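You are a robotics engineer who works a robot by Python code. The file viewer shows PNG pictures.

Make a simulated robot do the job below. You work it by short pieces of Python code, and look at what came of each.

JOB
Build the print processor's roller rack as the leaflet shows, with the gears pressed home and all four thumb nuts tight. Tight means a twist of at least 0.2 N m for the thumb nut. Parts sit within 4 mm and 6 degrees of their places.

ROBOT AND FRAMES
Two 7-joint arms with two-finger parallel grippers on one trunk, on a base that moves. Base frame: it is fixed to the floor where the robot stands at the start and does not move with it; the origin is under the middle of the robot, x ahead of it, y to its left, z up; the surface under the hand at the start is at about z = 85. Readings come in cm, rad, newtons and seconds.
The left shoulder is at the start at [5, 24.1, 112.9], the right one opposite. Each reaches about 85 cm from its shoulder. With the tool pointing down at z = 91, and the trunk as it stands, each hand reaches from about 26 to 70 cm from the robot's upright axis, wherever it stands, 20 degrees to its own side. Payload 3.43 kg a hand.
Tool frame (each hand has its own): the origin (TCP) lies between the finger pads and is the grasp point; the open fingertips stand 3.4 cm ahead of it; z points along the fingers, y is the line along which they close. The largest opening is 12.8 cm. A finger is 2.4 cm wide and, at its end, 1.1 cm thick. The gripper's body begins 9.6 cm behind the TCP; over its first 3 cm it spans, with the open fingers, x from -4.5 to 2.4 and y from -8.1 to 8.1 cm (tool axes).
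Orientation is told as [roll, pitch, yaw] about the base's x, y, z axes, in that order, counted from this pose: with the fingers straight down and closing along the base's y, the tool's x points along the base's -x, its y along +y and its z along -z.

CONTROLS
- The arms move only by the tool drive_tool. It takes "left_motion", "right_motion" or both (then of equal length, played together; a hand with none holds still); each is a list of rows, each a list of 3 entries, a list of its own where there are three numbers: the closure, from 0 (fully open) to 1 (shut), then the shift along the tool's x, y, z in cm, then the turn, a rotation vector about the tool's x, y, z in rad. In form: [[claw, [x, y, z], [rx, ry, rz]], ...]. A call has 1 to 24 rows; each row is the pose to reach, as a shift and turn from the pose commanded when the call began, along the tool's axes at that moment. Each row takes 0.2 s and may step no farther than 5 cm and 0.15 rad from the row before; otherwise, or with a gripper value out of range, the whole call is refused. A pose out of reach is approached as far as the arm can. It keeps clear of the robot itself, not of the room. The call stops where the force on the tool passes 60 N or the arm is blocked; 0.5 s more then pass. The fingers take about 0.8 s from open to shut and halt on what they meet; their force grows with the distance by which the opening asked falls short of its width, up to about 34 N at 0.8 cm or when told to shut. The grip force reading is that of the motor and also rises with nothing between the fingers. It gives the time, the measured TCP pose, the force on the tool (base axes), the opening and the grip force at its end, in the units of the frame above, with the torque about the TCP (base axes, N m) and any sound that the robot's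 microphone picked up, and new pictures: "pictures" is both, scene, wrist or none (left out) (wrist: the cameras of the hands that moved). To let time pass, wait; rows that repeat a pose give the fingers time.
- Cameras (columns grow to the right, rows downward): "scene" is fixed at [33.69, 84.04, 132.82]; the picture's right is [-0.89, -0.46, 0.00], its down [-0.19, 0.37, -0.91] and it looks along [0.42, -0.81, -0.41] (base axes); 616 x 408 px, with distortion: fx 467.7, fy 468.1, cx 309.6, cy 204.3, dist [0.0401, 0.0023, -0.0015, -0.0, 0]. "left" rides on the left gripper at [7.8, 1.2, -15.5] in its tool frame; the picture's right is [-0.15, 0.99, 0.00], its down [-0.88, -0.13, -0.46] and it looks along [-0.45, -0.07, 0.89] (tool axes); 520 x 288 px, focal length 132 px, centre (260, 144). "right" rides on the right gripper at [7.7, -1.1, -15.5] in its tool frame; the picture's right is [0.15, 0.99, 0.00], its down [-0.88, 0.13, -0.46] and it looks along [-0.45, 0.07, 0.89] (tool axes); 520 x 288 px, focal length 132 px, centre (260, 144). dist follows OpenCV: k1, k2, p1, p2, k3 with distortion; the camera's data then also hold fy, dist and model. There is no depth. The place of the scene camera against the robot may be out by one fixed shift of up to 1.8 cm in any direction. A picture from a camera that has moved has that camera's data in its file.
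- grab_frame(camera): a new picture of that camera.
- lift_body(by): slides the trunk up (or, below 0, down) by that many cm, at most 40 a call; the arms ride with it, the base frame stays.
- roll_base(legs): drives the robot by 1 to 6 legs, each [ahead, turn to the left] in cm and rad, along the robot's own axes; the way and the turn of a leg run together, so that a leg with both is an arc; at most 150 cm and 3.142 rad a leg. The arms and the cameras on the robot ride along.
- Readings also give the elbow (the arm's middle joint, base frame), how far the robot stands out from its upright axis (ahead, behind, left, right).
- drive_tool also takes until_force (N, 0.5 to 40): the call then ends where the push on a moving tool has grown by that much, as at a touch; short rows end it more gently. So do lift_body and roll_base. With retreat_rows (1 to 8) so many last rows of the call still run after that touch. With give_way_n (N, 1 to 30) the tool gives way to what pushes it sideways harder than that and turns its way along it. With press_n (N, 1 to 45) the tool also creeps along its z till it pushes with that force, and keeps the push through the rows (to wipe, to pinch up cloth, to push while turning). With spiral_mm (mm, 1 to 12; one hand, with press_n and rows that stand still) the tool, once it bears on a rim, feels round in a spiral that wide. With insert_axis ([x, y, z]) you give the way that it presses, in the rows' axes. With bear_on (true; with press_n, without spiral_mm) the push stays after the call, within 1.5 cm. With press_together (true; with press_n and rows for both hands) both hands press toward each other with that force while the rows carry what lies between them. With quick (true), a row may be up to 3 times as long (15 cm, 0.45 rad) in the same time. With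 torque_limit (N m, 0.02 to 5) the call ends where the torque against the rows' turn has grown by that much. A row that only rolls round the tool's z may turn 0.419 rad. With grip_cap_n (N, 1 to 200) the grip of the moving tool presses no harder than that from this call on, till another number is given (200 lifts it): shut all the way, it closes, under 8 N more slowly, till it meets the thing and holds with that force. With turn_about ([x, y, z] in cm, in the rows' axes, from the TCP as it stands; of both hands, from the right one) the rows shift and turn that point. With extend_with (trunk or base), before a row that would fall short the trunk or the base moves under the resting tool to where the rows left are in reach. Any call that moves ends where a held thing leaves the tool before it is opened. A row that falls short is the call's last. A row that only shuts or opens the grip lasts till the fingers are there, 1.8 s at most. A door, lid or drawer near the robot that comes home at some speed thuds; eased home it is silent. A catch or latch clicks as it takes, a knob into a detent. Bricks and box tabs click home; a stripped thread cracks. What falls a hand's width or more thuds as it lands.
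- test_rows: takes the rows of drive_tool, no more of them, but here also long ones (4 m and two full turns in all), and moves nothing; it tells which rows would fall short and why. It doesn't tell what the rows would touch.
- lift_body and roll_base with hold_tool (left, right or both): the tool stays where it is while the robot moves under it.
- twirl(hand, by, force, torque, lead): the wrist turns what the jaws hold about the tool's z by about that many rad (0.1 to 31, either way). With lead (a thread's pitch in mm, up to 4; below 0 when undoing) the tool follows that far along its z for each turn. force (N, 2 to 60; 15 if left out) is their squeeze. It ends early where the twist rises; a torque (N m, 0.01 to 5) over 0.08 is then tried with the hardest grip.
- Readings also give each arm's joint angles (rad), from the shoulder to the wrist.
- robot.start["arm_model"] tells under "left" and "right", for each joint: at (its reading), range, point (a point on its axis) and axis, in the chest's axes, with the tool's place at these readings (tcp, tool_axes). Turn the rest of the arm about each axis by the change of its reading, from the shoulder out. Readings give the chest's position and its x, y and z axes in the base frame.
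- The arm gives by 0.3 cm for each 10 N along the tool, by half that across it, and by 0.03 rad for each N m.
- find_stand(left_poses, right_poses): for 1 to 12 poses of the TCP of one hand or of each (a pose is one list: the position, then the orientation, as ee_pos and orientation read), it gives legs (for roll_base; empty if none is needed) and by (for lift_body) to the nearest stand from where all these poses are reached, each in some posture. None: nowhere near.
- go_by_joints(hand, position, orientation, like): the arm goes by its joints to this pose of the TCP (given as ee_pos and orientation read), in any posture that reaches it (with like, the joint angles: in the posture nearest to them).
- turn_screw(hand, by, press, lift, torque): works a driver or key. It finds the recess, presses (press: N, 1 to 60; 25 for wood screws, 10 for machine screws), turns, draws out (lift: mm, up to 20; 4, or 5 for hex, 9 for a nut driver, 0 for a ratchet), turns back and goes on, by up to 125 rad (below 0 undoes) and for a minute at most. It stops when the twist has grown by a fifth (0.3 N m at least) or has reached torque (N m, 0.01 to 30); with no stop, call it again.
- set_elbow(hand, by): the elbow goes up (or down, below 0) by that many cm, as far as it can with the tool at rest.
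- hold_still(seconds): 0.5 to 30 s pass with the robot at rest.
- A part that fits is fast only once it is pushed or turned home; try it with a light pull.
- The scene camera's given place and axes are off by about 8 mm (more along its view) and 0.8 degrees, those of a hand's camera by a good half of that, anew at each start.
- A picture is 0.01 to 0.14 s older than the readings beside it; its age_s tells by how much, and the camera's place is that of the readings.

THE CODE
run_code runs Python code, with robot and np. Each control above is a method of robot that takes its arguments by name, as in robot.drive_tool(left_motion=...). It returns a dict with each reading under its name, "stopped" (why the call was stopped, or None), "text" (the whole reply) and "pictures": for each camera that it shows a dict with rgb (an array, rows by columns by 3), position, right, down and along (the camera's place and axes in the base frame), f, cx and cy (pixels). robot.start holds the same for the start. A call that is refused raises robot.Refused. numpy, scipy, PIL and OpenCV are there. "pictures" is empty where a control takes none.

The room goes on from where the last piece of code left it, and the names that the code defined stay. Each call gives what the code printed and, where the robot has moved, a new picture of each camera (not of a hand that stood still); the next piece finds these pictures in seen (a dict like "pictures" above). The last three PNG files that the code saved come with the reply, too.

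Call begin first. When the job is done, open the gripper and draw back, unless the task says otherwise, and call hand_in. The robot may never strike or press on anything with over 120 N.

Request:
begin()

```text
The code runs in /workdir/runs/start0.
time_s: 0.0
left_ee_pos: [34.32, 14.57, 109.21]
left_orientation: [0.002, 0.001, 0.0]
left_wrist_force: [-1.1, -0.3, -0.2]
left_torque: [-0.02, 0.02, 0.0]
left_gripper_width: 12.82
left_gripper_force: 0.0
left_joint angles: [1.784, 0.635, -1.119, 1.984, 1.997, -2.011, 1.485]
left_elbow: [30.27, 41.11, 119.24]
right_ee_pos: [34.74, -13.43, 117.62]
right_orientation: [0.001, 0.0, -0.002]
right_wrist_force: [-0.7, -0.2, -0.2]
right_torque: [0.01, 0.01, -0.01]
right_gripper_width: 12.82
right_gripper_force: 0.0
right_joint angles: [2.119, 0.571, -1.293, 1.735, -0.965, 2.011, -1.77]
right_elbow: [27.99, -39.34, 127.5]
trunk travel left (down, up): [-30.0, 10.1]
robot x, y, heading: [-0.36, -0.25, 0.002]
stands out: [39.3, 28.0, 47.9, 45.9]
chest position: [0.04, -0.08, 112.97]
chest axes: [[1.0, 0.0, 0.0], [0.0, 1.0, 0.0], [0.0, 0.0, 1.0]]
at 0 s; pictures: scene, right, left
```

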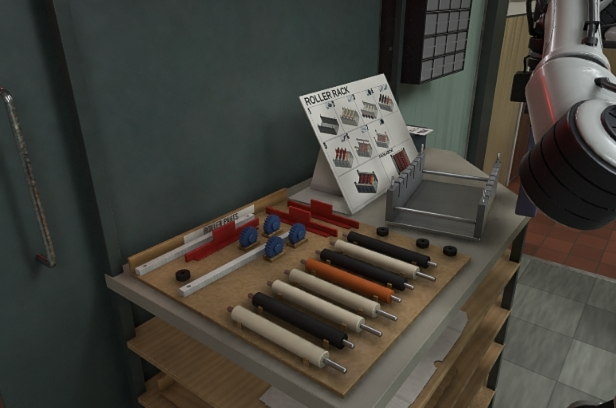

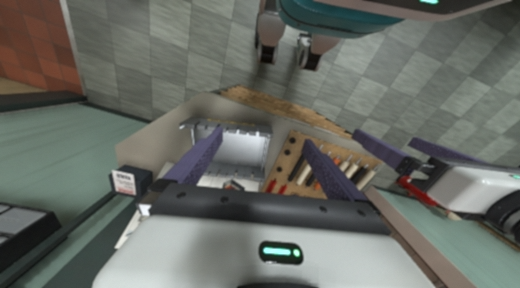

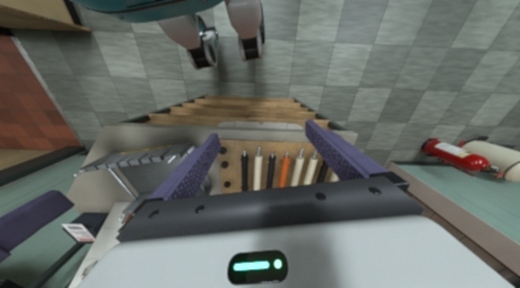

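```python
import time, os
from PIL import Image
print(os.getcwd(), os.listdir('.'))
print(robot.start.keys())
for k,v in robot.start['pictures'].items():
    print(k, {a:(b if a!='rgb' else b.shape) for a,b in v.items()})
print(robot.start['arm_model'])
im=Image.fromarray(robot.start['pictures']['scene']['rgb'])
im.crop((280,60,520,250)).resize((1440,1140),Image.LANCZOS).save('a.png')
im.crop((100,180,480,408)).resize((1520,912),Image.LANCZOS).save('b.png')
```

```text
/workdir/runs/start0 ['now.json', '.link', '.new', '.mark', '.shown', 'printed.txt', 'pics']
dict_keys(['stopped', 'text', 'time_s', 'left_ee_pos', 'left_orientation', 'left_wrist_force', 'left_torque', 'left_gripper_width', 'left_gripper_force', 'left_joint angles', 'left_elbow', 'right_ee_pos', 'right_orientation', 'right_wrist_force', 'right_torque', 'right_gripper_width', 'right_gripper_force', 'right_joint angles', 'right_elbow', 'trunk travel left (down, up)', 'robot x, y, heading', 'stands out', 'chest position', 'chest axes', 'pictures', 'arm_model'])
scene {'position': array([ 33.69,  84.04, 132.82]), 'right': array([-0.8896, -0.4567,  0.    ]), 'down': array([-0.1879,  0.366 , -0.9114]), 'along': array([ 0.4162, -0.8109, -0.4114]), 'f': 467.7, 'cx': 309.6, 'cy': 204.3, 'fy': 468.1, 'dist': array([ 0.0401,  0.0023, -0.0015, -0.    ,  0.    ]), 'model': 'radial', 'age_s': 0.036, 'rgb': (408, 616, 3)}
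right {'position': array([ 27.11, -14.63, 133.19]), 'right': array([-0.1456,  0.9894,  0.0016]), 'down': array([0.8809, 0.1289, 0.4555]), 'along': array([ 0.4504,  0.0678, -0.8903]), 'f': 131.9, 'cx': 260.0, 'cy': 144.0, 'age_s': 0.031, 'rgb': (288, 520, 3)}
left {'position': array([ 26.73,  15.78, 124.56]), 'right': array([1.462e-01, 9.893e-01, 5.000e-04]), 'down': array([ 0.8803, -0.1303,  0.4562]), 'along': array([ 0.4514, -0.0662, -0.8899]), 'f': 131.9, 'cx': 260.0, 'cy': 144.0, 'age_s': 0.021, 'rgb': (288, 520, 3)}
{'left': {'at': [1.78425, 0.636, -1.11928, 1.98496, 1.99631, -2.0101, 1.48597], 'range': [[-1.15192, 2.96706], [-0.40143, 2.56563], [-2.56563, 2.56563], [0.03491, 2.51327], [-2.86234, 2.86234], [-2.00713, 2.00713], [-3.00197, 3.00197]], 'point': [[5.0, 17.68, 0.0], [5.0, 24.12, 0.0], [12.31, 29.64, 1.59], [30.23, 41.08, 6.36], [32.76, 32.93, 11.19], [34.33, 14.53, 19.87], [34.33, 14.53, 14.37]], 'axis': [[0.0, -1.0, 0.0], [-0.2119, 0.0, 0.9773], [-0.7862, -0.594, -0.1705], [0.444, -0.351, -0.8244], [-0.077, 0.9017, -0.4254], [-0.9964, -0.085, 0.0003], [0.0003, 0.0002, 1.0]], 'slides': [False, False, False, False, False, False, False], 'tcp': [34.32, 14.53, -3.73], 'tool_axes': [[-1.0, -0.0002, 0.0003], [-0.0002, 1.0, -0.0002], [-0.0003, -0.0002, -1.0]]}, 'right': {'at': [2.11831, 0.57072, -1.29364, 1.73433, -0.96552, 2.00992, -1.76924], 'range': [[-1.15192, 2.96706], [-0.40143, 2.56563], [-2.56563, 2.56563], [0.03491, 2.51327], [-2.86234, 2.86234], [-2.00713, 2.00713], [-3.00197, 3.00197]], 'point': [[5.0, -17.67, 0.0], [5.0, -24.11, 0.0], [11.68, -29.14, 4.07], [27.88, -39.24, 14.59], [31.12, -31.53, 19.71], [34.8, -13.45, 28.4], [34.8, -13.44, 22.9]], 'axis': [[0.0, -1.0, 0.0], [0.5206, 0.0, -0.8538], [0.7185, -0.5402, 0.4381], [-0.6269, -0.2303, 0.7442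], [0.1802, 0.8865, 0.4261], [-0.98, 0.1989, 0.0006], [-0.0004, 0.0012, -1.0]], 'slides': [False, False, False, False, False, False, False], 'tcp': [34.79, -13.42, 4.8], 'tool_axes': [[-1.0, 0.0018, 0.0004], [0.0018, 1.0, 0.0012], [-0.0004, 0.0012, -1.0]]}}
at 0 s; pictures: a.png, b.png
```

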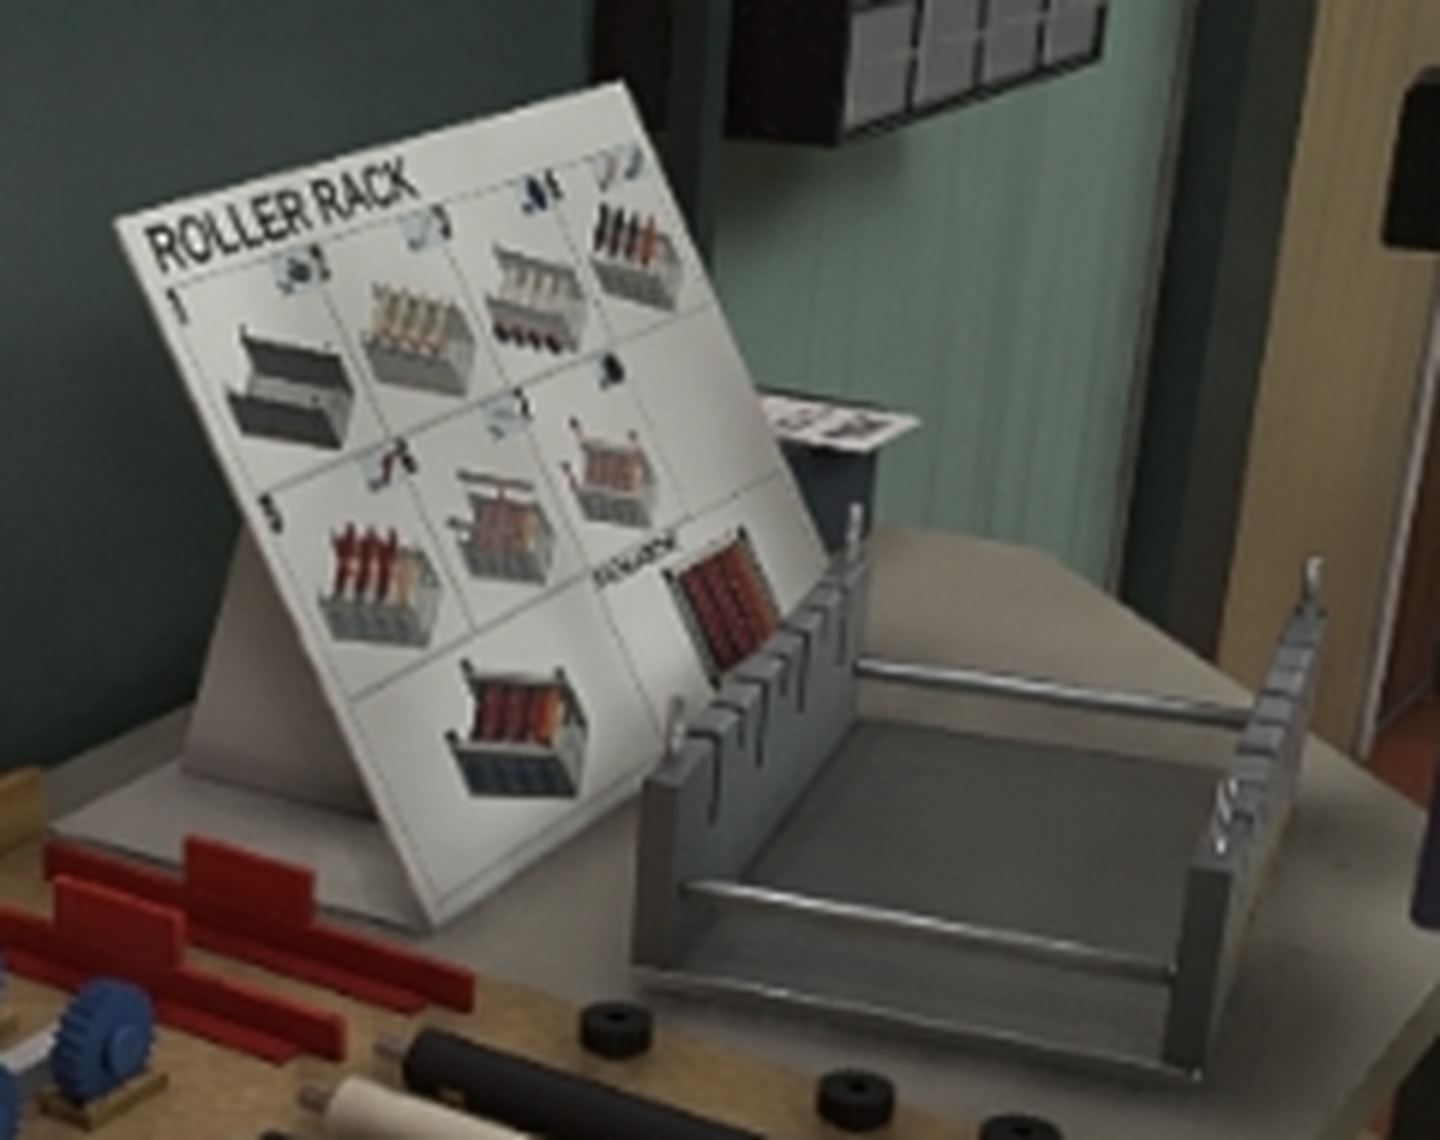

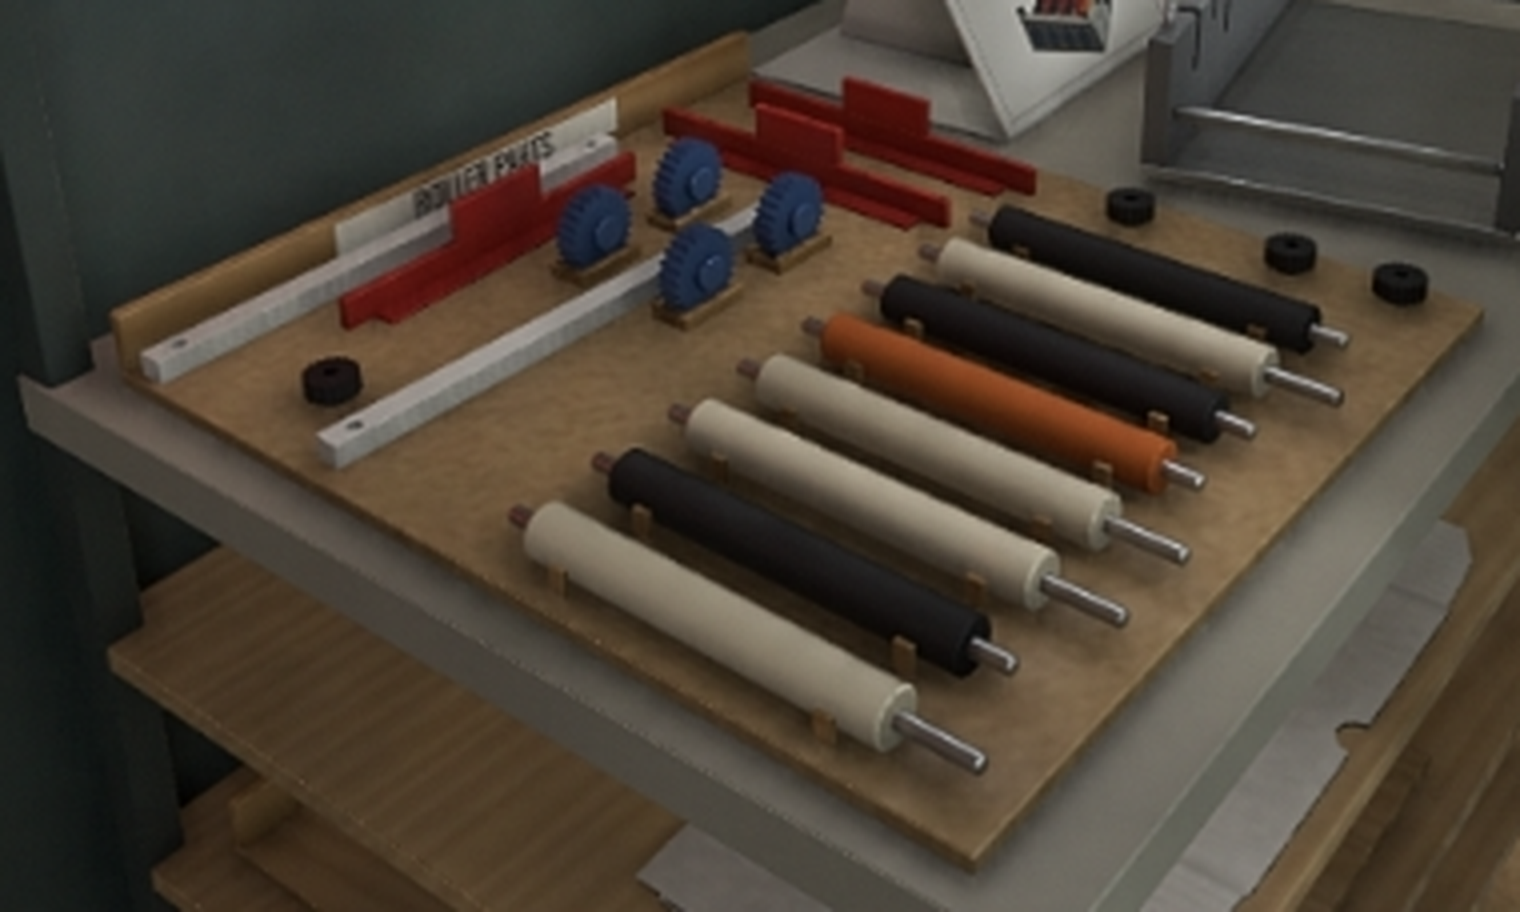

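```python
lib = r'''
import numpy as np, cv2, time
from PIL import Image, ImageDraw
from scipy.spatial.transform import Rotation as Rot
R0=np.diag([-1.,1.,-1.])
def rpy2R(o): return Rot.from_euler('xyz',o).as_matrix()@R0
def R2rpy(R): return Rot.from_matrix(R@R0.T).as_euler('xyz')
def ray(c,u,v):
    fy=c.get('fy',c['f'])
    if 'dist' in c:
        K=np.array([[c['f'],0,c['cx']],[0,fy,c['cy']],[0,0,1]])
        x,y=cv2.undistortPoints(np.array([[[u,v]]],float),K,np.array(c['dist'],float))[0,0]
    else:
        x=(u-c['cx'])/c['f']; y=(v-c['cy'])/fy
    d=x*np.array(c['right'])+y*np.array(c['down'])+np.array(c['along'])
    return np.array(c['position'],float), d/np.linalg.norm(d)
def onz(c,u,v,z):
    p,d=ray(c,u,v); return p+d*(z-p[2])/d[2]
def onplane(c,u,v,p0,n):
    p,d=ray(c,u,v); return p+d*np.dot(np.array(p0)-p,n)/np.dot(d,n)
def proj(c,P):
    P=np.asarray(P,float); q=P-np.array(c['position'])
    z=q@np.array(c['along']); x=q@np.array(c['right'])/z; y=q@np.array(c['down'])/z
    if 'dist' in c:
        k1,k2,p1,p2,k3=c['dist']; r2=x*x+y*y; k=1+k1*r2+k2*r2*r2+k3*r2**3
        x,y=x*k+2*p1*x*y+p2*(r2+2*x*x), y*k+p1*(r2+2*y*y)+2*p2*x*y
    return np.stack([c['cx']+c['f']*x, c['cy']+c.get('fy',c['f'])*y],-1)
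def tri(obs):
    A=np.zeros((3,3));b=np.zeros(3)
    for c,u,v in obs:
        p,d=ray(c,u,v); M=np.eye(3)-np.outer(d,d); A+=M; b+=M@p
    X=np.linalg.solve(A,b)
    return X,[np.round(proj(c,X)-[u,v],1).tolist() for c,u,v in obs]
'''
open('lib.py','w').write(lib); exec(lib)
S0=robot.start['pictures']['scene']
def A(x,y): return (280+(x+.5)/6-.5,60+(y+.5)/6-.5)
def B(x,y): return (100+(x+.5)/4-.5,180+(y+.5)/4-.5)
np.set_printoptions(precision=2,suppress=True,linewidth=160)
for n,p,z in [('rack L far bottom',A(640,985),85),('rack L near bottom',A(1200,1075),85),('rack R far in bottom',A(862,720),85.5),('leaflet bl',A(435,928),85),
  ('tray c1',B(975,865),85),('tray c2',B(1482,315),85),('tray c3',B(125,380),85),
  ('roller1 near',B(982,765),87.5),('roller1 far',B(512,513),87.5),('roller8 near',B(1345,338),87.5),('roller8 far',B(975,213),87.5),
  ('gear',B(697,268),88),('gear',B(595,226),88),('gear',B(688,178),88),('gear',B(790,213),88),('nut',B(332,372),86.5),('nut',B(1130,198),86.5),('nut',B(1290,245),86.5),('nut',B(1400,275),86.5),
  ('bar1',B(355,426),86.5),('bar2',B(180,343),86.5),('bar2',B(592,143),86.5)]:
    print(n,onz(S0,*p,z))
```

```text
rack L far bottom [61.66 -8.61 85.  ]
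rack L near bottom [ 41.77 -10.85  85.  ]
rack R far in bottom [ 61.09 -38.44  85.5 ]
leaflet bl [70.48 -9.72 85.  ]
tray c1 [50.54 41.59 85.  ]
tray c2 [42.09 -1.6  85.  ]
tray c3 [97.07 33.16 85.  ]
roller1 near [51.11 39.88 87.5 ]
roller1 far [72.91 35.94 87.5 ]
roller8 near [46.82  7.84 87.5 ]
roller8 far [66.73  4.32 87.5 ]
gear [76.09 16.61 88.  ]
gear [82.91 15.27 88.  ]
gear [81.54  8.51 88.  ]
gear [74.81  9.53 88.  ]
nut [87.28 30.07 86.5 ]
nut [60.73 -2.84 86.5 ]
nut [51.74 -1.58 86.5 ]
nut [46.1  -1.02 86.5 ]
bar1 [83.5  32.94 86.5 ]
bar2 [95.22 31.32 86.5 ]
bar2 [90.34  4.69 86.5 ]
at 0 s; pictures: none, as the robot has not moved
```

```python
lib2 = r'''
class St: pass
def upd(r):
    for k,v in r.items():
        if k not in('pictures','text'): ST[k]=v
    return r
def pose(h): return np.array(ST[h+'_ee_pos'],float), rpy2R(ST[h+'_orientation'])
def brief(h,r=None):
    print(h,'pos',np.round(ST[h+'_ee_pos'],2),'ori',np.round(ST[h+'_orientation'],3).tolist(),'F',ST[h+'_wrist_force'],'T',ST[h+'_torque'],'w',ST[h+'_gripper_width'],'gf',ST[h+'_gripper_force'],'stop',ST['stopped'],'t',ST['time_s'])
def extra(r):
    known=('time_s','left_','right_','trunk travel','robot x','stands out','chest')
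    ls=[l for l in r['text'].split('\n') if l.strip() and not l.startswith(known)]
    if ls: print('  >>',' | '.join(ls))
def mkrows(p0,Ra,p1,Rb,claw,step=3.,astep=.1,nmin=1,ease=False):
    d=Ra.T@(np.array(p1,float)-p0); rv=Rot.from_matrix(Ra.T@Rb).as_rotvec()
    n=max(nmin,int(np.ceil(max(np.linalg.norm(d)/step,np.linalg.norm(rv)/astep)-1e-9)))
    return [[float(claw),(d*(i+1)/n).tolist(),(rv*(i+1)/n).tolist()] for i in range(n)]
def drive(h,rows,**kw):
    r=upd(robot.drive_tool(**{h+'_motion':rows},**kw)); CL[h]=rows[-1][0]; extra(r); return r
def move(h,p=None,R=None,claw=None,step=3.,astep=.1,v=True,fix=0,**kw):
    if claw is None: claw=CL[h]
    p0,Ra=pose(h)
    p=p0 if p is None else np.array(p,float); R=Ra if R is None else R
    for it in range(8):
        p0,Ra=pose(h)
        rows=mkrows(p0,Ra,p,R,claw,step,astep)
        r=drive(h,rows[:24],**kw)
        if r['stopped'] or len(rows)<=24: break
    for i in range(fix):
        if r['stopped']: break
        p0,Ra=pose(h)
        if np.linalg.norm(p0-p)<0.03 and np.linalg.norm(Rot.from_matrix(Ra.T@R).as_rotvec())<0.003: break
        r=drive(h,mkrows(p0,Ra,p,R,claw,step,astep),**kw)
    if v: brief(h)
    return r
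def rel(h,d,step=1.,claw=None,v=True,**kw):
    p0,Ra=pose(h)
    if claw is None: claw=CL[h]
    rows=mkrows(p0,Ra,p0+np.array(d,float),Ra,claw,step)
    assert len(rows)<=24
    r=drive(h,rows,**kw)
    if v: brief(h)
    return r
def grip(h,claw,n=1,v=True,**kw):
    r=drive(h,[[float(claw),[0,0,0],[0,0,0]]]*n,**kw)
    if v: brief(h)
    return r
def w2c(w): return float(np.clip(1-w/12.8,0,1))
def test(h,p,R):
    p0,Ra=pose(h)
    r=robot.test_rows(**{h+'_motion':mkrows(p0,Ra,p,R,CL[h],1e3,1e3)}); print(r['text']); return r
def snap(cam,n=1):
    rs=[robot.grab_frame(camera=cam)['pictures'][cam] for i in range(n)]
    c=dict(rs[-1]); c['rgb']=np.mean([q['rgb'].astype(np.float32) for q in rs],0)
    c['base']=list(ST['robot x, y, heading'])
    if cam!='scene': c['tcp']=pose(cam)
    return c
def show(c,name,box=None,k=3,pts=None,gamma=1.,grid=0):
    a=np.clip(c['rgb'] if isinstance(c,dict) else c,0,255).astype(np.float32)
    if box is None: box=(0,0,a.shape[1],a.shape[0])
    a=255*(a/255)**gamma
    a=cv2.resize(a[box[1]:box[3],box[0]:box[2]],None,fx=k,fy=k,interpolation=cv2.INTER_LANCZOS4)
    im=Image.fromarray(np.clip(a,0,255).astype(np.uint8)); d=ImageDraw.Draw(im)
    f=lambda u,v:((u-box[0]+.5)*k-.5,(v-box[1]+.5)*k-.5)
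    if grid:
        for u in range(-(-box[0]//grid)*grid,box[2],grid):
            x,_=f(u,0); d.line([x,0,x,8],fill=(255,255,0)); d.text((x+2,8),str(u),fill=(255,255,0))
        for v in range(-(-box[1]//grid)*grid,box[3],grid):
            _,y=f(0,v); d.line([0,y,8,y],fill=(255,255,0)); d.text((10,y-4),str(v),fill=(255,255,0))
    if pts is not None:
        for u,v in np.reshape(pts,(-1,2)):
            x,y=f(u,v); d.ellipse([x-2,y-2,x+2,y+2],fill=(0,255,0))
    if name: im.save(name)
    return im
'''
open('lib2.py','w').write(lib2); exec(lib2)
ST={}; CL={'left':0.,'right':0.}; upd(robot.start); PIC={}
r=upd(robot.lift_body(by=6)); extra(r)
move('right',[48,-25,112],rpy2R([0,0,0]))
print(ST)
PIC['r1']=snap('right',3); show(PIC['r1'],'a.png',k=3)
```

```text
>> right joints allow a turn about the tool's z of: [5.585, -0.698]
right pos [ 48.3  -25.22 112.09] ori [0.001, 0.003, -0.001] F [-0.7, 1.1, 0.9] T [-0.01, -0.02, 0.02] w 12.82 gf 0.0 stop None t 3.4
{'stopped': None, 'time_s': 3.4, 'left_ee_pos': [34.24, 14.48, 115.14], 'left_orientation': [0.002, 0.001, 0.0], 'left_wrist_force': [-1.0, -1.2, -0.2], 'left_torque': [-0.01, -0.02, 0.02], 'left_gripper_width': 12.82, 'left_gripper_force': 0.0, 'left_joint angles': [1.782, 0.635, -1.117, 1.984, 1.995, -2.012, 1.487], 'left_elbow': [30.08, 41.08, 124.96], 'right_ee_pos': [48.3, -25.22, 112.09], 'right_orientation': [0.001, 0.003, -0.001], 'right_wrist_force': [-0.7, 1.1, 0.9], 'right_torque': [-0.01, -0.02, 0.02], 'right_gripper_width': 12.82, 'right_gripper_force': 0.0, 'right_joint angles': [2.04, 0.78, -1.714, 1.55, -1.236, 1.766, -2.361], 'right_elbow': [26.21, -44.59, 129.3], 'trunk travel left (down, up)': [-36.0, 4.1], 'robot x, y, heading': [-0.36, -0.25, 0.002], 'stands out': [53.0, 28.0, 47.9, 51.1], 'chest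 position': [0.02, 0.02, 118.89], 'chest axes': [[1.0, 0.0, 0.0001], [0.0, 1.0, 0.0], [-0.0001, 0.0, 1.0]], 'arm_model': {'left': {'at': [1.78425, 0.636, -1.11928, 1.98496, 1.99631, -2.0101, 1.48597], 'range': [[-1.15192, 2.96706], [-0.40143, 2.56563], [-2.56563, 2.56563], [0.03491, 2.51327], [-2.86234, 2.86234], [-2.00713, 2.00713], [-3.00197, 3.00197]], 'point': [[5.0, 17.68, 0.0], [5.0, 24.12, 0.0], [12.31, 29.64, 1.59], [30.23, 41.08, 6.36], [32.76, 32.93, 11.19], [34.33, 14.53, 19.87], [34.33, 14.53, 14.37]], 'axis': [[0.0, -1.0, 0.0], [-0.2119, 0.0, 0.9773], [-0.7862, -0.594, -0.1705], [0.444, -0.351, -0.8244], [-0.077, 0.9017, -0.4254], [-0.9964, -0.085, 0.0003], [0.0003, 0.0002, 1.0]], 'slides': [False, False, False, False, False, False, False], 'tcp': [34.32, 14.53, -3.73], 'tool_axes': [[-1.0, -0.0002, 0.0003], [-0.0002, 1.0, -0.0002], [-0.0003, -0.0002, -1.0]]}, 'right': {'at': [2.11831, 0.57072, -1.29364, 1.73433, -0.96552, 2.00992, -1.76924], 'range': [[-1.15192, 2.96706], [-0.40143, 2.56563], [-2.56563, 2.56563], [0.03491, 2.51327], [-2.86234, 2.86234], [-2.00713, 2.00713], [-3.00197, 3.00197]], 'point': [[5.0, -17.67, 0.0], [5.0, -24.11, 0.0], [11.68, -29.14, 4.07], [27.88, -39.24, 14.59], [31.12, -31.53, 19.71], [34.8, -13.45, 28.4], [34.8, -13.44, 22.9]], 'axis': [[0.0, -1.0, 0.0], [0.5206, 0.0, -0.8538], [0.7185, -0.5402, 0.4381], [-0.6269, -0.2303, 0.7442], [0.1802, 0.8865, 0.4261], [-0.98, 0.1989, 0.0006], [-0.0004, 0.0012, -1.0]], 'slides': [False, False, False, False, False, False, False], 'tcp': [34.79, -13.42, 4.8], 'tool_axes': [[-1.0, 0.0018, 0.0004], [0.0018, 1.0, 0.0012], [-0.0004, 0.0012, -1.0]]}}, "right joints allow a turn about the tool's z of": [5.585, -0.698]}
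at 3 s; pictures: scene, right, left, a.png
```

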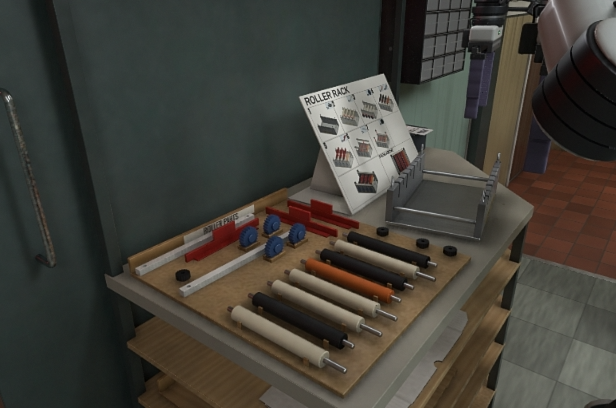

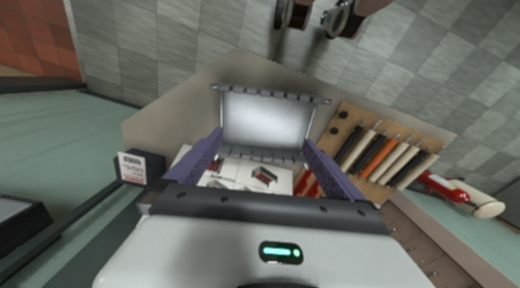

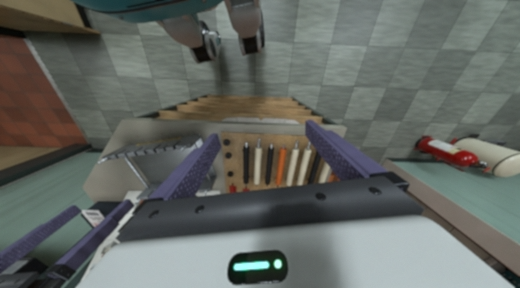

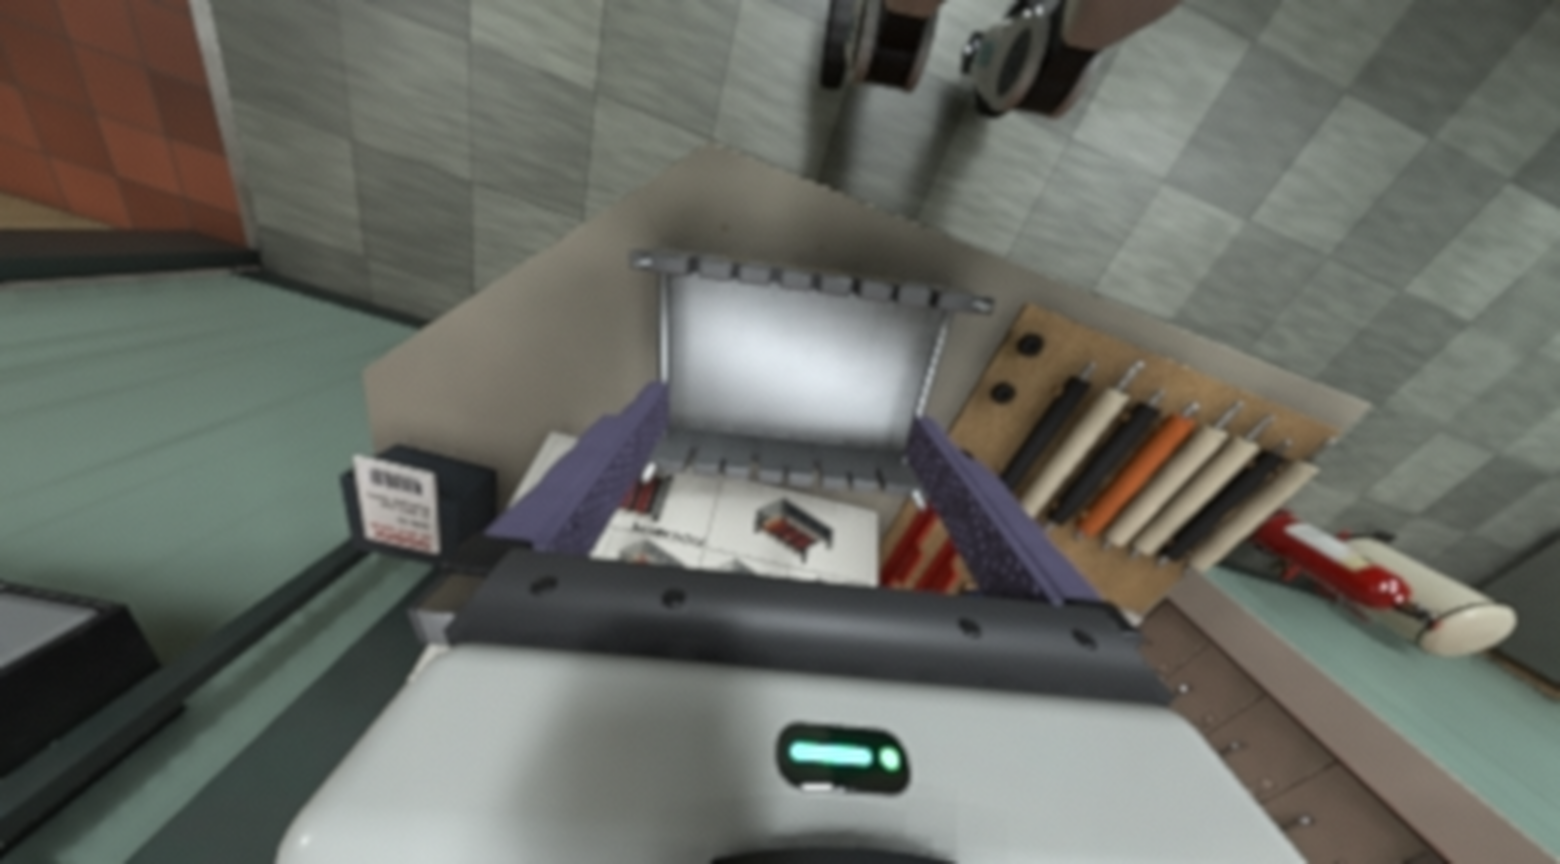

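```python
c=PIC['r1']
def C(x,y,k=3,b=(0,0)): return (b[0]+(x+.5)/k-.5,b[1]+(y+.5)/k-.5)
print('BL',tri([(S0,*A(435,928)),(c,*C(878,512))]))
for n,a,b in [('stud NL',A(1225,785),C(990,304)),('stud NR',A(1313,560),C(636,260)),('stud FL',A(678,700),C(921,503)),('stud FR',A(855,505),C(648,472)),('nut',B(1290,245),C(1002,393)),('nut',B(1400,275),C(1030,345))]:
    print(n,tri([(S0,*a),(c,*b)]))
BL=tri([(S0,*A(435,928)),(c,*C(878,512))])[0]
for psi in np.radians([-6,-3,0,3,6]):
    wv=np.array([np.sin(psi),-np.cos(psi),0])
    TL=onplane(S0,*A(115,218),BL,wv)
    n=np.cross(wv,TL-BL); n/=np.linalg.norm(n)
    TR=onplane(S0,*A(622,80),BL,n)
    print(np.degrees(psi),TL,TR,n,np.linalg.norm(TL-BL),np.linalg.norm(TR-TL))
```

```text
BL (array([70.63, -9.08, 85.62]), [[-1.5, -1.5], [0.1, -1.3]])
stud NL (array([ 42.7 , -10.04,  96.31]), [[-1.2, -0.3], [0.3, -1.1]])
stud NR (array([ 43.37, -36.59,  96.4 ]), [[-1.4, -0.3], [-0.1, -1.7]])
stud FL (array([61.5 , -9.63, 96.33]), [[-0.6, -0.6], [0.0, -0.6]])
stud FR (array([ 61.85, -35.82,  96.41]), [[-0.0, -0.1], [0.0, -0.1]])
nut (array([51.92, -0.47, 87.23]), [[-2.0, -1.0], [0.2, -1.3]])
nut (array([46.42,  0.28, 87.29]), [[-2.6, -1.0], [0.4, -1.7]])
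-6.000000000000001 [ 85.04 -10.6  111.32] [ 80.07 -54.65 110.71] [-0.87  0.09  0.49] 29.50417906640212 44.34006769885566
-3.0000000000000004 [ 84.62  -9.81 111.49] [ 81.32 -58.4  110.11] [-0.88  0.05  0.48] 29.425386894931446 48.720502865019775
0.0 [ 84.22  -9.08 111.66] [ 83.   -63.41 109.31] [-0.89  0.    0.46] 29.376756565655086 54.39091373911547
3.0000000000000004 [ 83.85  -8.39 111.82] [ 85.27 -70.21 108.23] [-0.89 -0.05  0.45] 29.3533886159449 61.93941558824414
6.000000000000001 [ 83.49  -7.73 111.97] [ 88.46 -79.75 106.7 ] [-0.89 -0.09  0.44] 29.351563123198112 72.38839472238504
at 3 s; pictures: none, as the robot has not moved
```

```python
psi=np.radians(-10)
wv=np.array([np.sin(psi),-np.cos(psi),0]); TL=onplane(S0,*A(115,218),BL,wv); hv=(TL-BL)/np.linalg.norm(TL-BL); nv=np.cross(wv,hv)
print(TL,nv, onplane(S0,*A(622,80),BL,nv))
R=rpy2R([0,-1.15,psi]); print(R)
P=BL+wv*19+hv*20+nv*11; print(P)
test('right',P,R)
move('right',[56,-27,114],rpy2R([0,-0.6,psi]))
move('right',P,R)
PIC['r2']=snap('right',4); show(PIC['r2'],'a.png',k=3)
```

```text
[ 85.66 -11.73 111.06] [-0.84  0.15  0.51] [ 78.86 -51.05 111.28]
[[-0.4   0.17  0.9 ]
 [ 0.07  0.98 -0.16]
 [-0.91  0.   -0.41]]
[ 68.17 -27.94 108.43]
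every row is in reach
  >> right joints allow a turn about the tool's z of: [5.061, -0.873]
right pos [ 55.76 -26.84 114.04] ori [0.002, -0.605, -0.178] F [-0.3, 0.3, -0.3] T [0.0, -0.02, 0.0] w 12.82 gf 0.1 stop None t 5.3
  >> right joints allow a turn about the tool's z of: [5.236, -1.745]
right pos [ 68.32 -27.75 108.27] ori [-0.003, -1.148, -0.173] F [0.8, 0.0, 0.9] T [-0.02, 0.0, -0.02] w 12.82 gf 0.2 stop None t 6.9
at 7 s; pictures: scene, right, a.png
```

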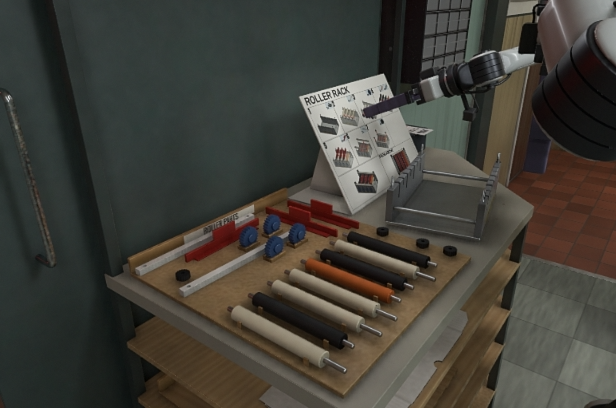

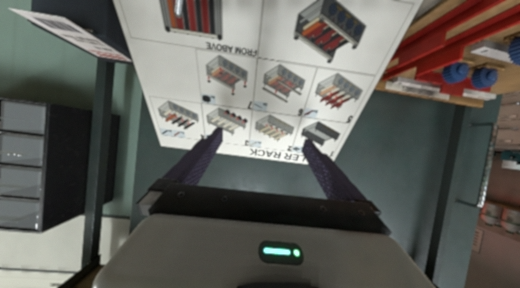

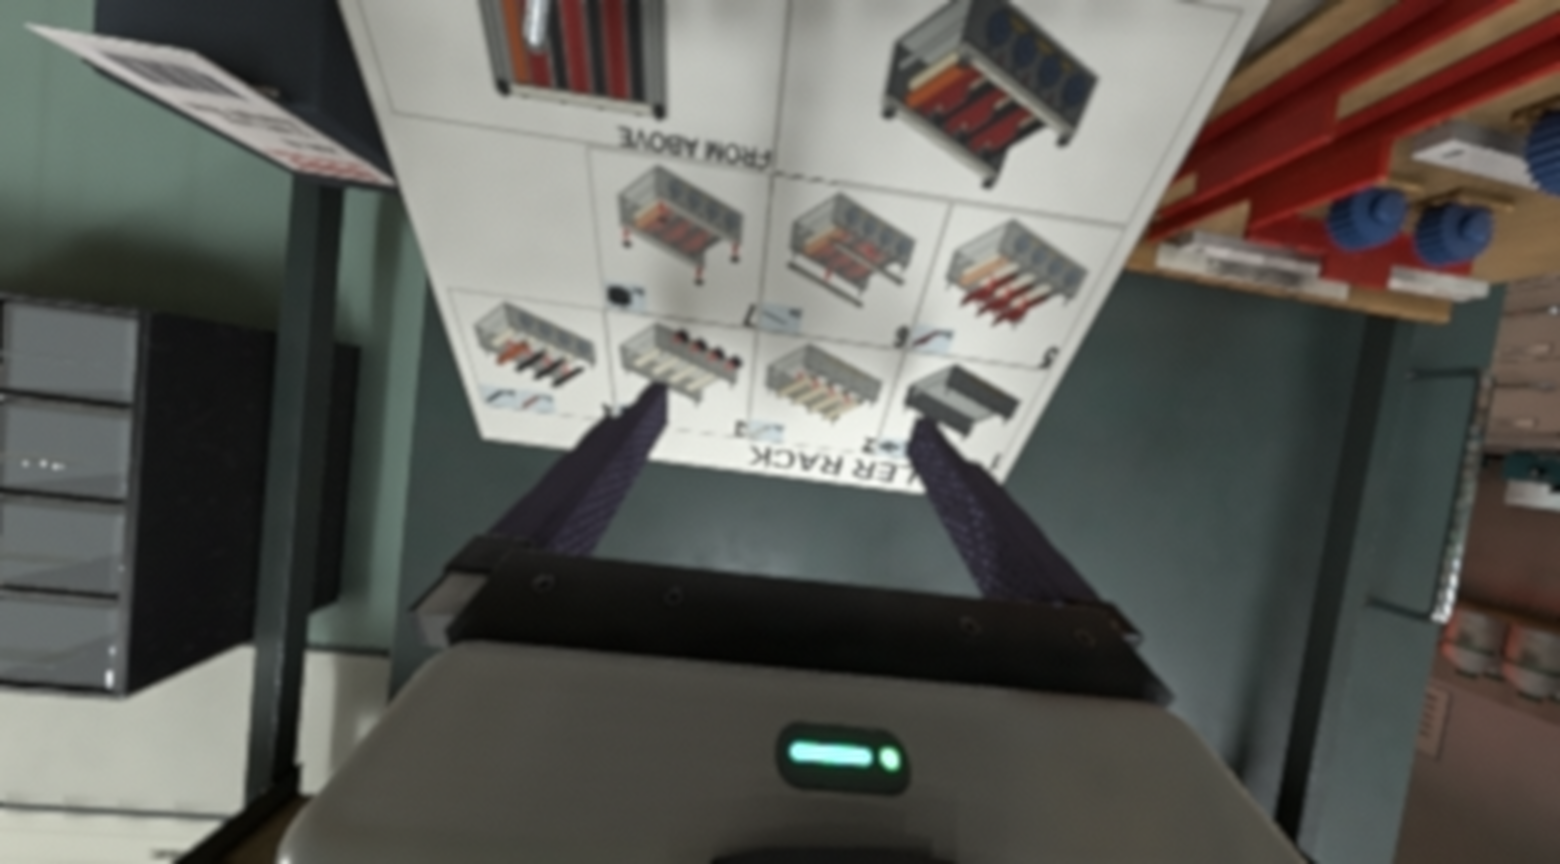

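```python
c=PIC['r2']
TL,e=tri([(S0,*A(115,218)),(c,*C(997,499))]); print(TL,e)
TR,e=tri([(S0,*A(622,80)),(c,*C(481,437))]); print(TR,e)
wv=(TR-TL); W=np.linalg.norm(wv); wv/=W; hv=TL-BL; hv-=wv*(hv@wv); H=np.linalg.norm(hv); hv/=H; nv=np.cross(wv,hv); print(wv,hv,nv,W,H)
O=TL-hv*H
def rect(c,o,ex,ey,xr,yr,ppc=40):
    xs=np.arange(xr[0],xr[1],1/ppc); ys=np.arange(yr[1],yr[0],-1/ppc)
    X,Y=np.meshgrid(xs,ys); P=np.array(o)+X[...,None]*np.array(ex)+Y[...,None]*np.array(ey)
    uv=proj(c,P).astype(np.float32)
    return cv2.remap(np.asarray(c['rgb'],np.float32),uv[...,0],uv[...,1],cv2.INTER_LANCZOS4)
def sharp(a,s,amt=1.):
    return a+amt*(a-cv2.GaussianBlur(a,(0,0),s))
def save(a,n): Image.fromarray(np.clip(a,0,255).astype(np.uint8)).save(n)
save(sharp(rect(c,O,wv,hv,(-1,W+1),(-1,H+1),38),8,1.0),'a.png')
```

```text
[ 85.31 -11.19 111.58] [[0.3, -1.8], [0.6, -1.5]]
[ 78.79 -51.77 111.74] [[1.2, -2.0], [1.9, -2.3]]
[-0.16 -0.99  0.  ] [ 0.49 -0.08  0.87] [-0.86  0.14  0.5 ] 41.105938999120006 29.901009324352458
at 7 s; pictures: a.png
```

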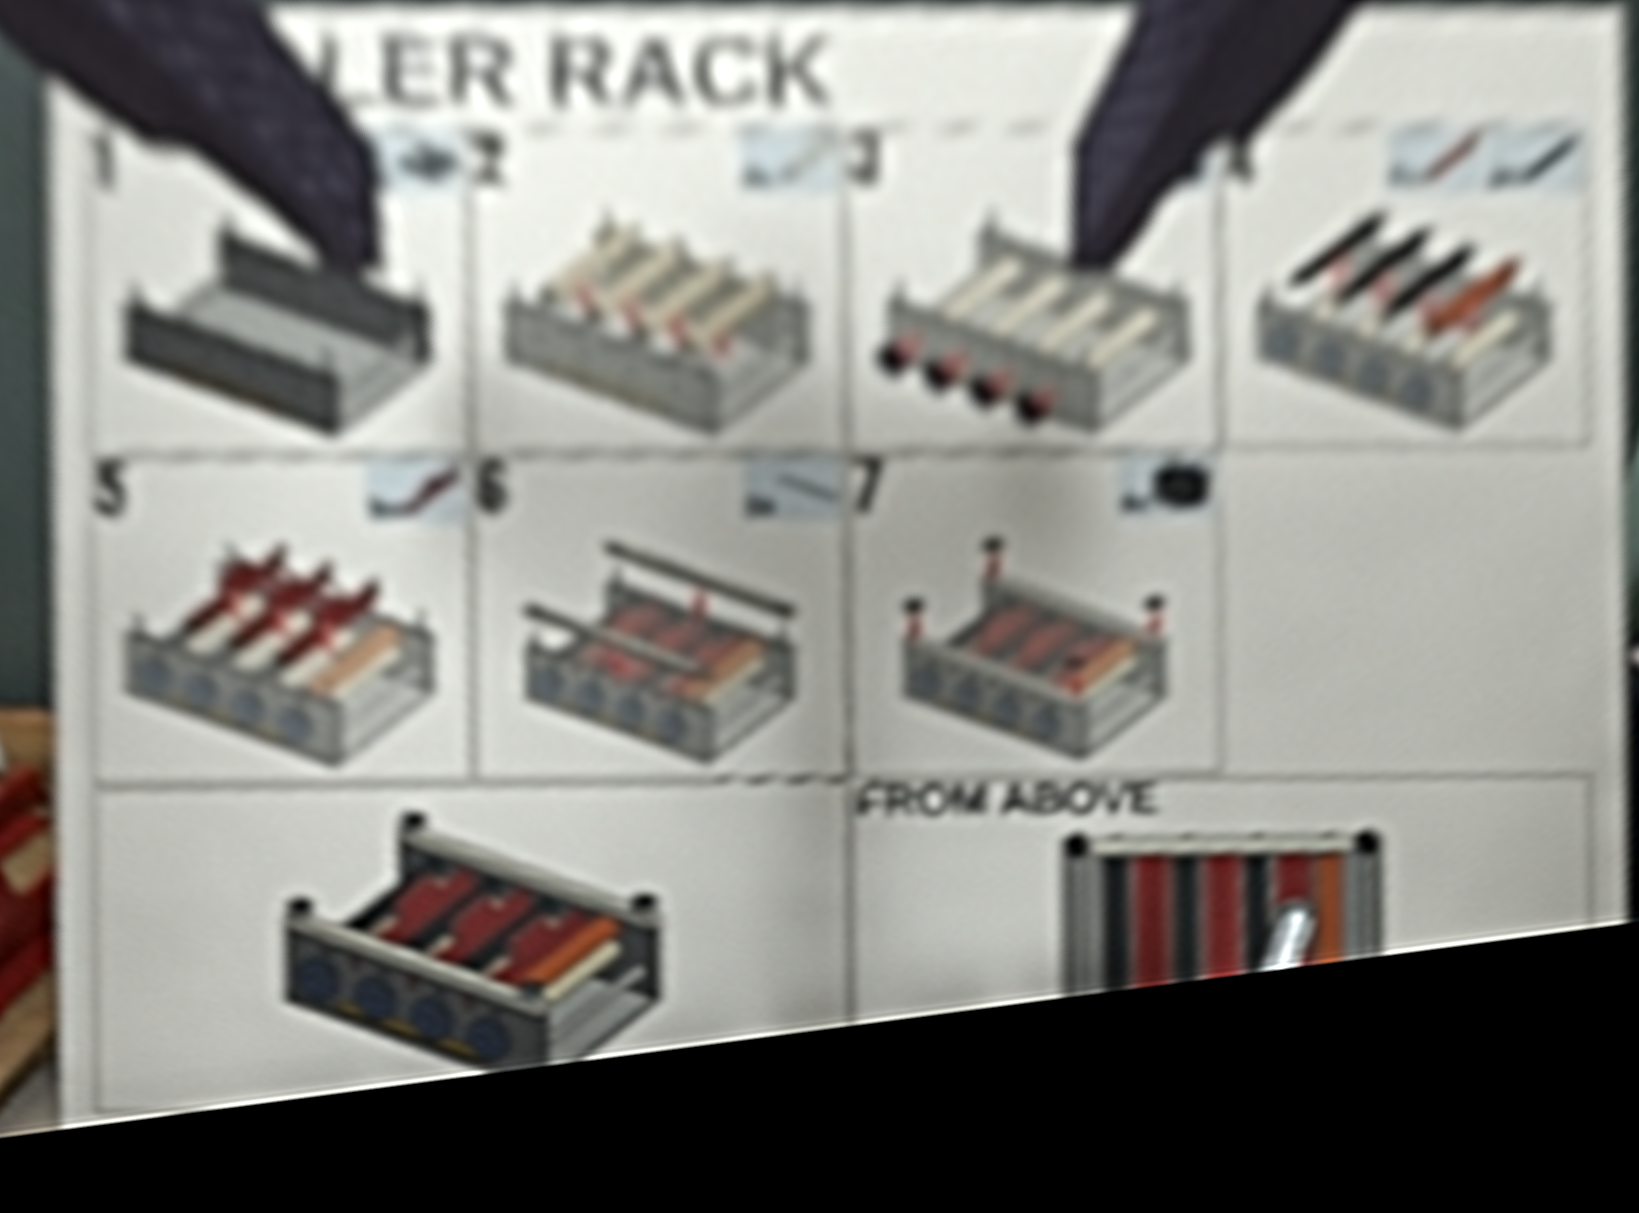

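```python
CAMT={'right':np.array([7.7,-1.1,-15.5]),'left':np.array([7.8,1.2,-15.5])}
def viewpose(s,t,theta,dtip=3.8,a=np.radians(13)):
    z=-nv*np.cos(theta)+hv*np.sin(theta); x=-nv*np.sin(theta)-hv*np.cos(theta); y=np.cross(z,x)
    R=np.stack([x,y,z],1)
    dcam=dtip+18.9*np.cos(theta)-7.7*np.sin(theta)
    dr=z*np.cos(a)+x*np.sin(a)
    T=O+wv*s+hv*t; camp=T-dr*dcam/(-dr@nv)
    return camp-R@CAMT['right'],R,camp
for s,t,th in [(7,13.5,40),(15,13.5,40),(25,13.5,40),(7,21.5,45),(15,21.5,45),(25,21.5,45),(35,21.5,45),(11,5,20),(30,5,20)]:
    P,R,cp=viewpose(s,t,np.radians(th)); print(s,t,P,R2rpy(R),cp,'tip',P+R[:,2]*3.4); test('right',P,R)
```

```text
7 13.5 [ 75.29 -15.57 108.42] [-3.12 -1.39  2.96] [ 61.41 -14.49  98.08] tip [ 78.59 -16.09 109.02]
right hand would fall short: row 1 (row 1: joint 3, 5 at its end (1 is at the shoulder); short by 7.3 cm and 0.332 rad; another posture of the arm reaches the last pose; with extend_with the robot looks for a place from which the rows are in reach)
15 13.5 [ 74.02 -23.47 108.45] [-3.12 -1.39  2.96] [ 60.14 -22.39  98.11] tip [ 77.32 -23.99 109.05]
right hand would fall short: row 1 (row 1: joint 5 at its end (1 is at the shoulder); short by 5.3 cm and 0.454 rad; another posture of the arm reaches the last pose; with extend_with the robot looks for a place from which the rows are in reach)
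25 13.5 [ 72.43 -33.34 108.48] [-3.12 -1.39  2.96] [ 58.55 -32.26  98.14] tip [ 75.74 -33.87 109.09]
right hand would fall short: row 1 (row 1: joint 5 at its end (1 is at the shoulder); short by 5.3 cm and 0.471 rad; another posture of the arm reaches the last pose; with extend_with the robot looks for a place from which the rows are in reach)
7 21.5 [ 79.38 -16.2  115.27] [-3.13 -1.3   2.97] [ 66.45 -15.28 103.76] tip [ 82.62 -16.71 116.17]
right hand would fall short: row 1 (row 1: joint 3, 5 at its end (1 is at the shoulder); short by 9.1 cm and 0.384 rad; another posture of the arm reaches the last pose; with extend_with the robot looks for a place from which the rows are in reach)
15 21.5 [ 78.12 -24.1  115.3 ] [-3.13 -1.3   2.97] [ 65.18 -23.18 103.8 ] tip [ 81.35 -24.61 116.2 ]
right hand would fall short: row 1 (row 1: joint 3, 5 at its end (1 is at the shoulder); short by 8.4 cm and 0.471 rad; another posture of the arm reaches the last pose; with extend_with the robot looks for a place from which the rows are in reach)
25 21.5 [ 76.53 -33.97 115.34] [-3.13 -1.3   2.97] [ 63.59 -33.05 103.83] tip [ 79.77 -34.49 116.24]
right hand would fall short: row 1 (row 1: joint 5 at its end (1 is at the shoulder); short by 9.5 cm and 0.524 rad; another posture of the arm reaches the last pose; with extend_with the robot looks for a place from which the rows are in reach)
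35 21.5 [ 74.94 -43.84 115.38] [-3.13 -1.3   2.97] [ 62.   -42.92 103.87] tip [ 78.18 -44.36 116.28]
right hand would fall short: row 1 (row 1: joint 5 at its end (1 is at the shoulder); short by 14.5 cm and 0.541 rad; another posture of the arm reaches the last pose; with extend_with the robot looks for a place from which the rows are in reach)
11 5 [ 70.54 -18.88 102.33] [-0.02 -1.4  -0.14] [ 54.   -17.36  97.36] tip [ 73.85 -19.41 101.76]
right hand would fall short: row 1 (row 1: joint 3, 5 at its end (1 is at the shoulder); short by 1.1 cm and 0.035 rad; another posture of the arm reaches the last pose; with extend_with the robot looks for a place from which the rows are in reach)
30 5 [ 67.53 -37.64 102.41] [-0.02 -1.4  -0.14] [ 50.99 -36.11  97.44] tip [ 70.84 -38.17 101.83]
right hand would fall short: row 1 (row 1: joint 5 at its end (1 is at the shoulder); short by 7.3 cm and 0.157 rad; another posture of the arm reaches the last pose; with extend_with the robot looks for a place from which the rows are in reach)
at 7 s; pictures: scene
```

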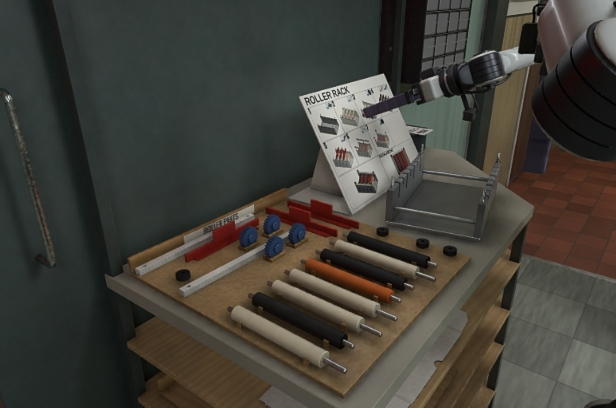

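```python
for s,t,th,a in [(8,13.5,15,15),(20,13.5,15,15),(10,21.5,18,10),(22,21.5,18,10),(31,21.5,10,10),(11,5,0,17),(30,5,-3,17)]:
    P,R,cp=viewpose(s,t,np.radians(th),3.6,np.radians(a)); print(s,t,P,R2rpy(R),cp,'tip',P+R[:,2]*3.4); test('right',P,R)
print(ST['right_joint angles'])
```

```text
8 13.5 [ 75.88 -16.67 110.72] [-0.02 -1.31 -0.14] [ 58.97 -15.08 107.22] tip [ 79.13 -17.19 109.86]
every row is in reach
20 13.5 [ 73.98 -28.51 110.77] [-0.02 -1.31 -0.14] [ 57.07 -26.93 107.26] tip [ 77.23 -29.04 109.91]
every row is in reach
10 21.5 [ 78.53 -19.1  115.89] [-0.02 -1.37 -0.14] [ 61.83 -17.54 111.5 ] tip [ 81.82 -19.63 115.2 ]
every row is in reach
22 21.5 [ 76.63 -30.95 115.93] [-0.02 -1.37 -0.14] [ 59.92 -29.39 111.54] tip [ 79.92 -31.48 115.24]
every row is in reach
31 21.5 [ 75.53 -39.88 116.77] [-0.01 -1.23 -0.15] [ 58.38 -38.25 114.75] tip [ 78.68 -40.39 115.62]
every row is in reach
11 5 [ 72.68 -19.21 106.13] [-0.01 -1.05 -0.15] [ 55.44 -17.55 107.13] tip [ 75.59 -19.68 104.44]
every row is in reach
30 5 [ 69.98 -38.01 106.74] [-0.01 -1.   -0.15] [ 52.82 -36.37 108.64] tip [ 72.8  -38.48 104.9 ]
every row is in reach
[1.789, 0.831, -1.888, 1.751, -2.635, 1.035, -1.614]
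at 7 s; pictures: scene
```

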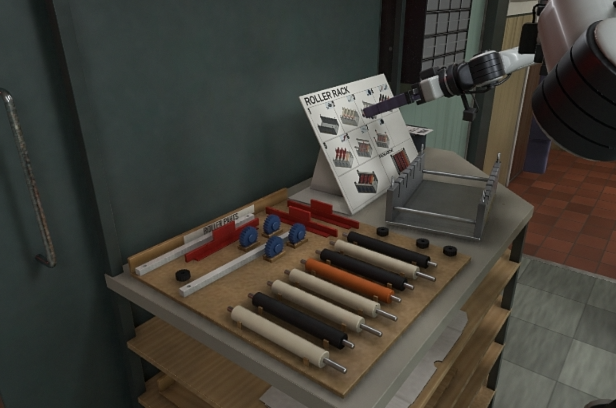

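```python
LV=[]
for s,t,th,a in [(30,5,-3,15),(11,5,0,15),(8,13.5,15,15),(20,13.5,15,15),(15,21.5,18,10),(29,21.5,12,10)]:
    P,R,cp=viewpose(s,t,np.radians(th),3.8,np.radians(a))
    r=move('right',P,R,step=2.,astep=.07)
    if r['stopped']: break
    LV.append(snap('right',6))
move('right',[62,-27,114],rpy2R([0,-1.1,psi]))
save(sharp(np.hstack([rect(LV[1],O,wv,hv,(4,18),(0,10),56),rect(LV[0],O,wv,hv,(23,37),(0,10),56)]),9,1.2),'a.png')
save(sharp(np.hstack([rect(LV[2],O,wv,hv,(0.5,11),(9,18.5),52),rect(LV[3],O,wv,hv,(11,31),(9,18.5),52)]),9,1.2),'b.png')
save(sharp(np.vstack([rect(LV[4],O,wv,hv,(0.5,21),(18,27.5),64),rect(LV[5],O,wv,hv,(20,40.5),(18,27.5),64)]),11,1.2),'c.png')
```

```text
>> right joints allow a turn about the tool's z of: [5.934, -1.396]
right pos [ 69.46 -38.16 106.03] ori [-0.004, -1.002, -0.153] F [-1.0, -0.6, 0.2] T [0.01, -0.01, 0.0] w 12.82 gf 0.1 stop None t 8.6
  >> right joints allow a turn about the tool's z of: [5.061, -1.745]
right pos [ 71.82 -18.85 105.49] ori [-0.005, -1.048, -0.152] F [-0.2, 0.1, -0.7] T [-0.02, 0.01, 0.02] w 12.82 gf 0.1 stop None t 11.1
  >> right joints allow a turn about the tool's z of: [4.538, -1.92]
right pos [ 75.7  -16.77 110.89] ori [-0.05, -1.315, -0.113] F [0.1, 0.5, -0.9] T [-0.01, 0.0, -0.01] w 12.82 gf 0.1 stop None t 12.7
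  >> right joints allow a turn about the tool's z of: [4.712, -1.92]
right pos [ 73.93 -28.51 110.83] ori [-0.002, -1.317, -0.158] F [1.1, 0.6, -1.0] T [0.02, -0.01, -0.01] w 12.82 gf 0.1 stop None t 14.4
  >> right joints allow a turn about the tool's z of: [4.887, -1.92]
right pos [ 77.54 -23.94 116.23] ori [-0.006, -1.359, -0.154] F [0.0, -1.0, 0.5] T [-0.02, -0.02, 0.01] w 12.82 gf 0.0 stop None t 15.6
  >> right joints allow a turn about the tool's z of: [5.76, -1.571]
right pos [ 75.71 -38.03 116.5 ] ori [-0.004, -1.264, -0.15] F [0.0, -0.1, 0.2] T [-0.01, 0.0, -0.01] w 12.82 gf 0.0 stop None t 17.6
  >> right joints allow a turn about the tool's z of: [5.411, -1.745]
right pos [ 62.25 -26.67 113.92] ori [-0.012, -1.107, -0.167] F [0.7, -0.4, -0.7] T [0.02, 0.02, -0.02] w 12.82 gf 0.1 stop None t 19.3
at 19 s; pictures: scene, right, a.png, b.png, c.png
```

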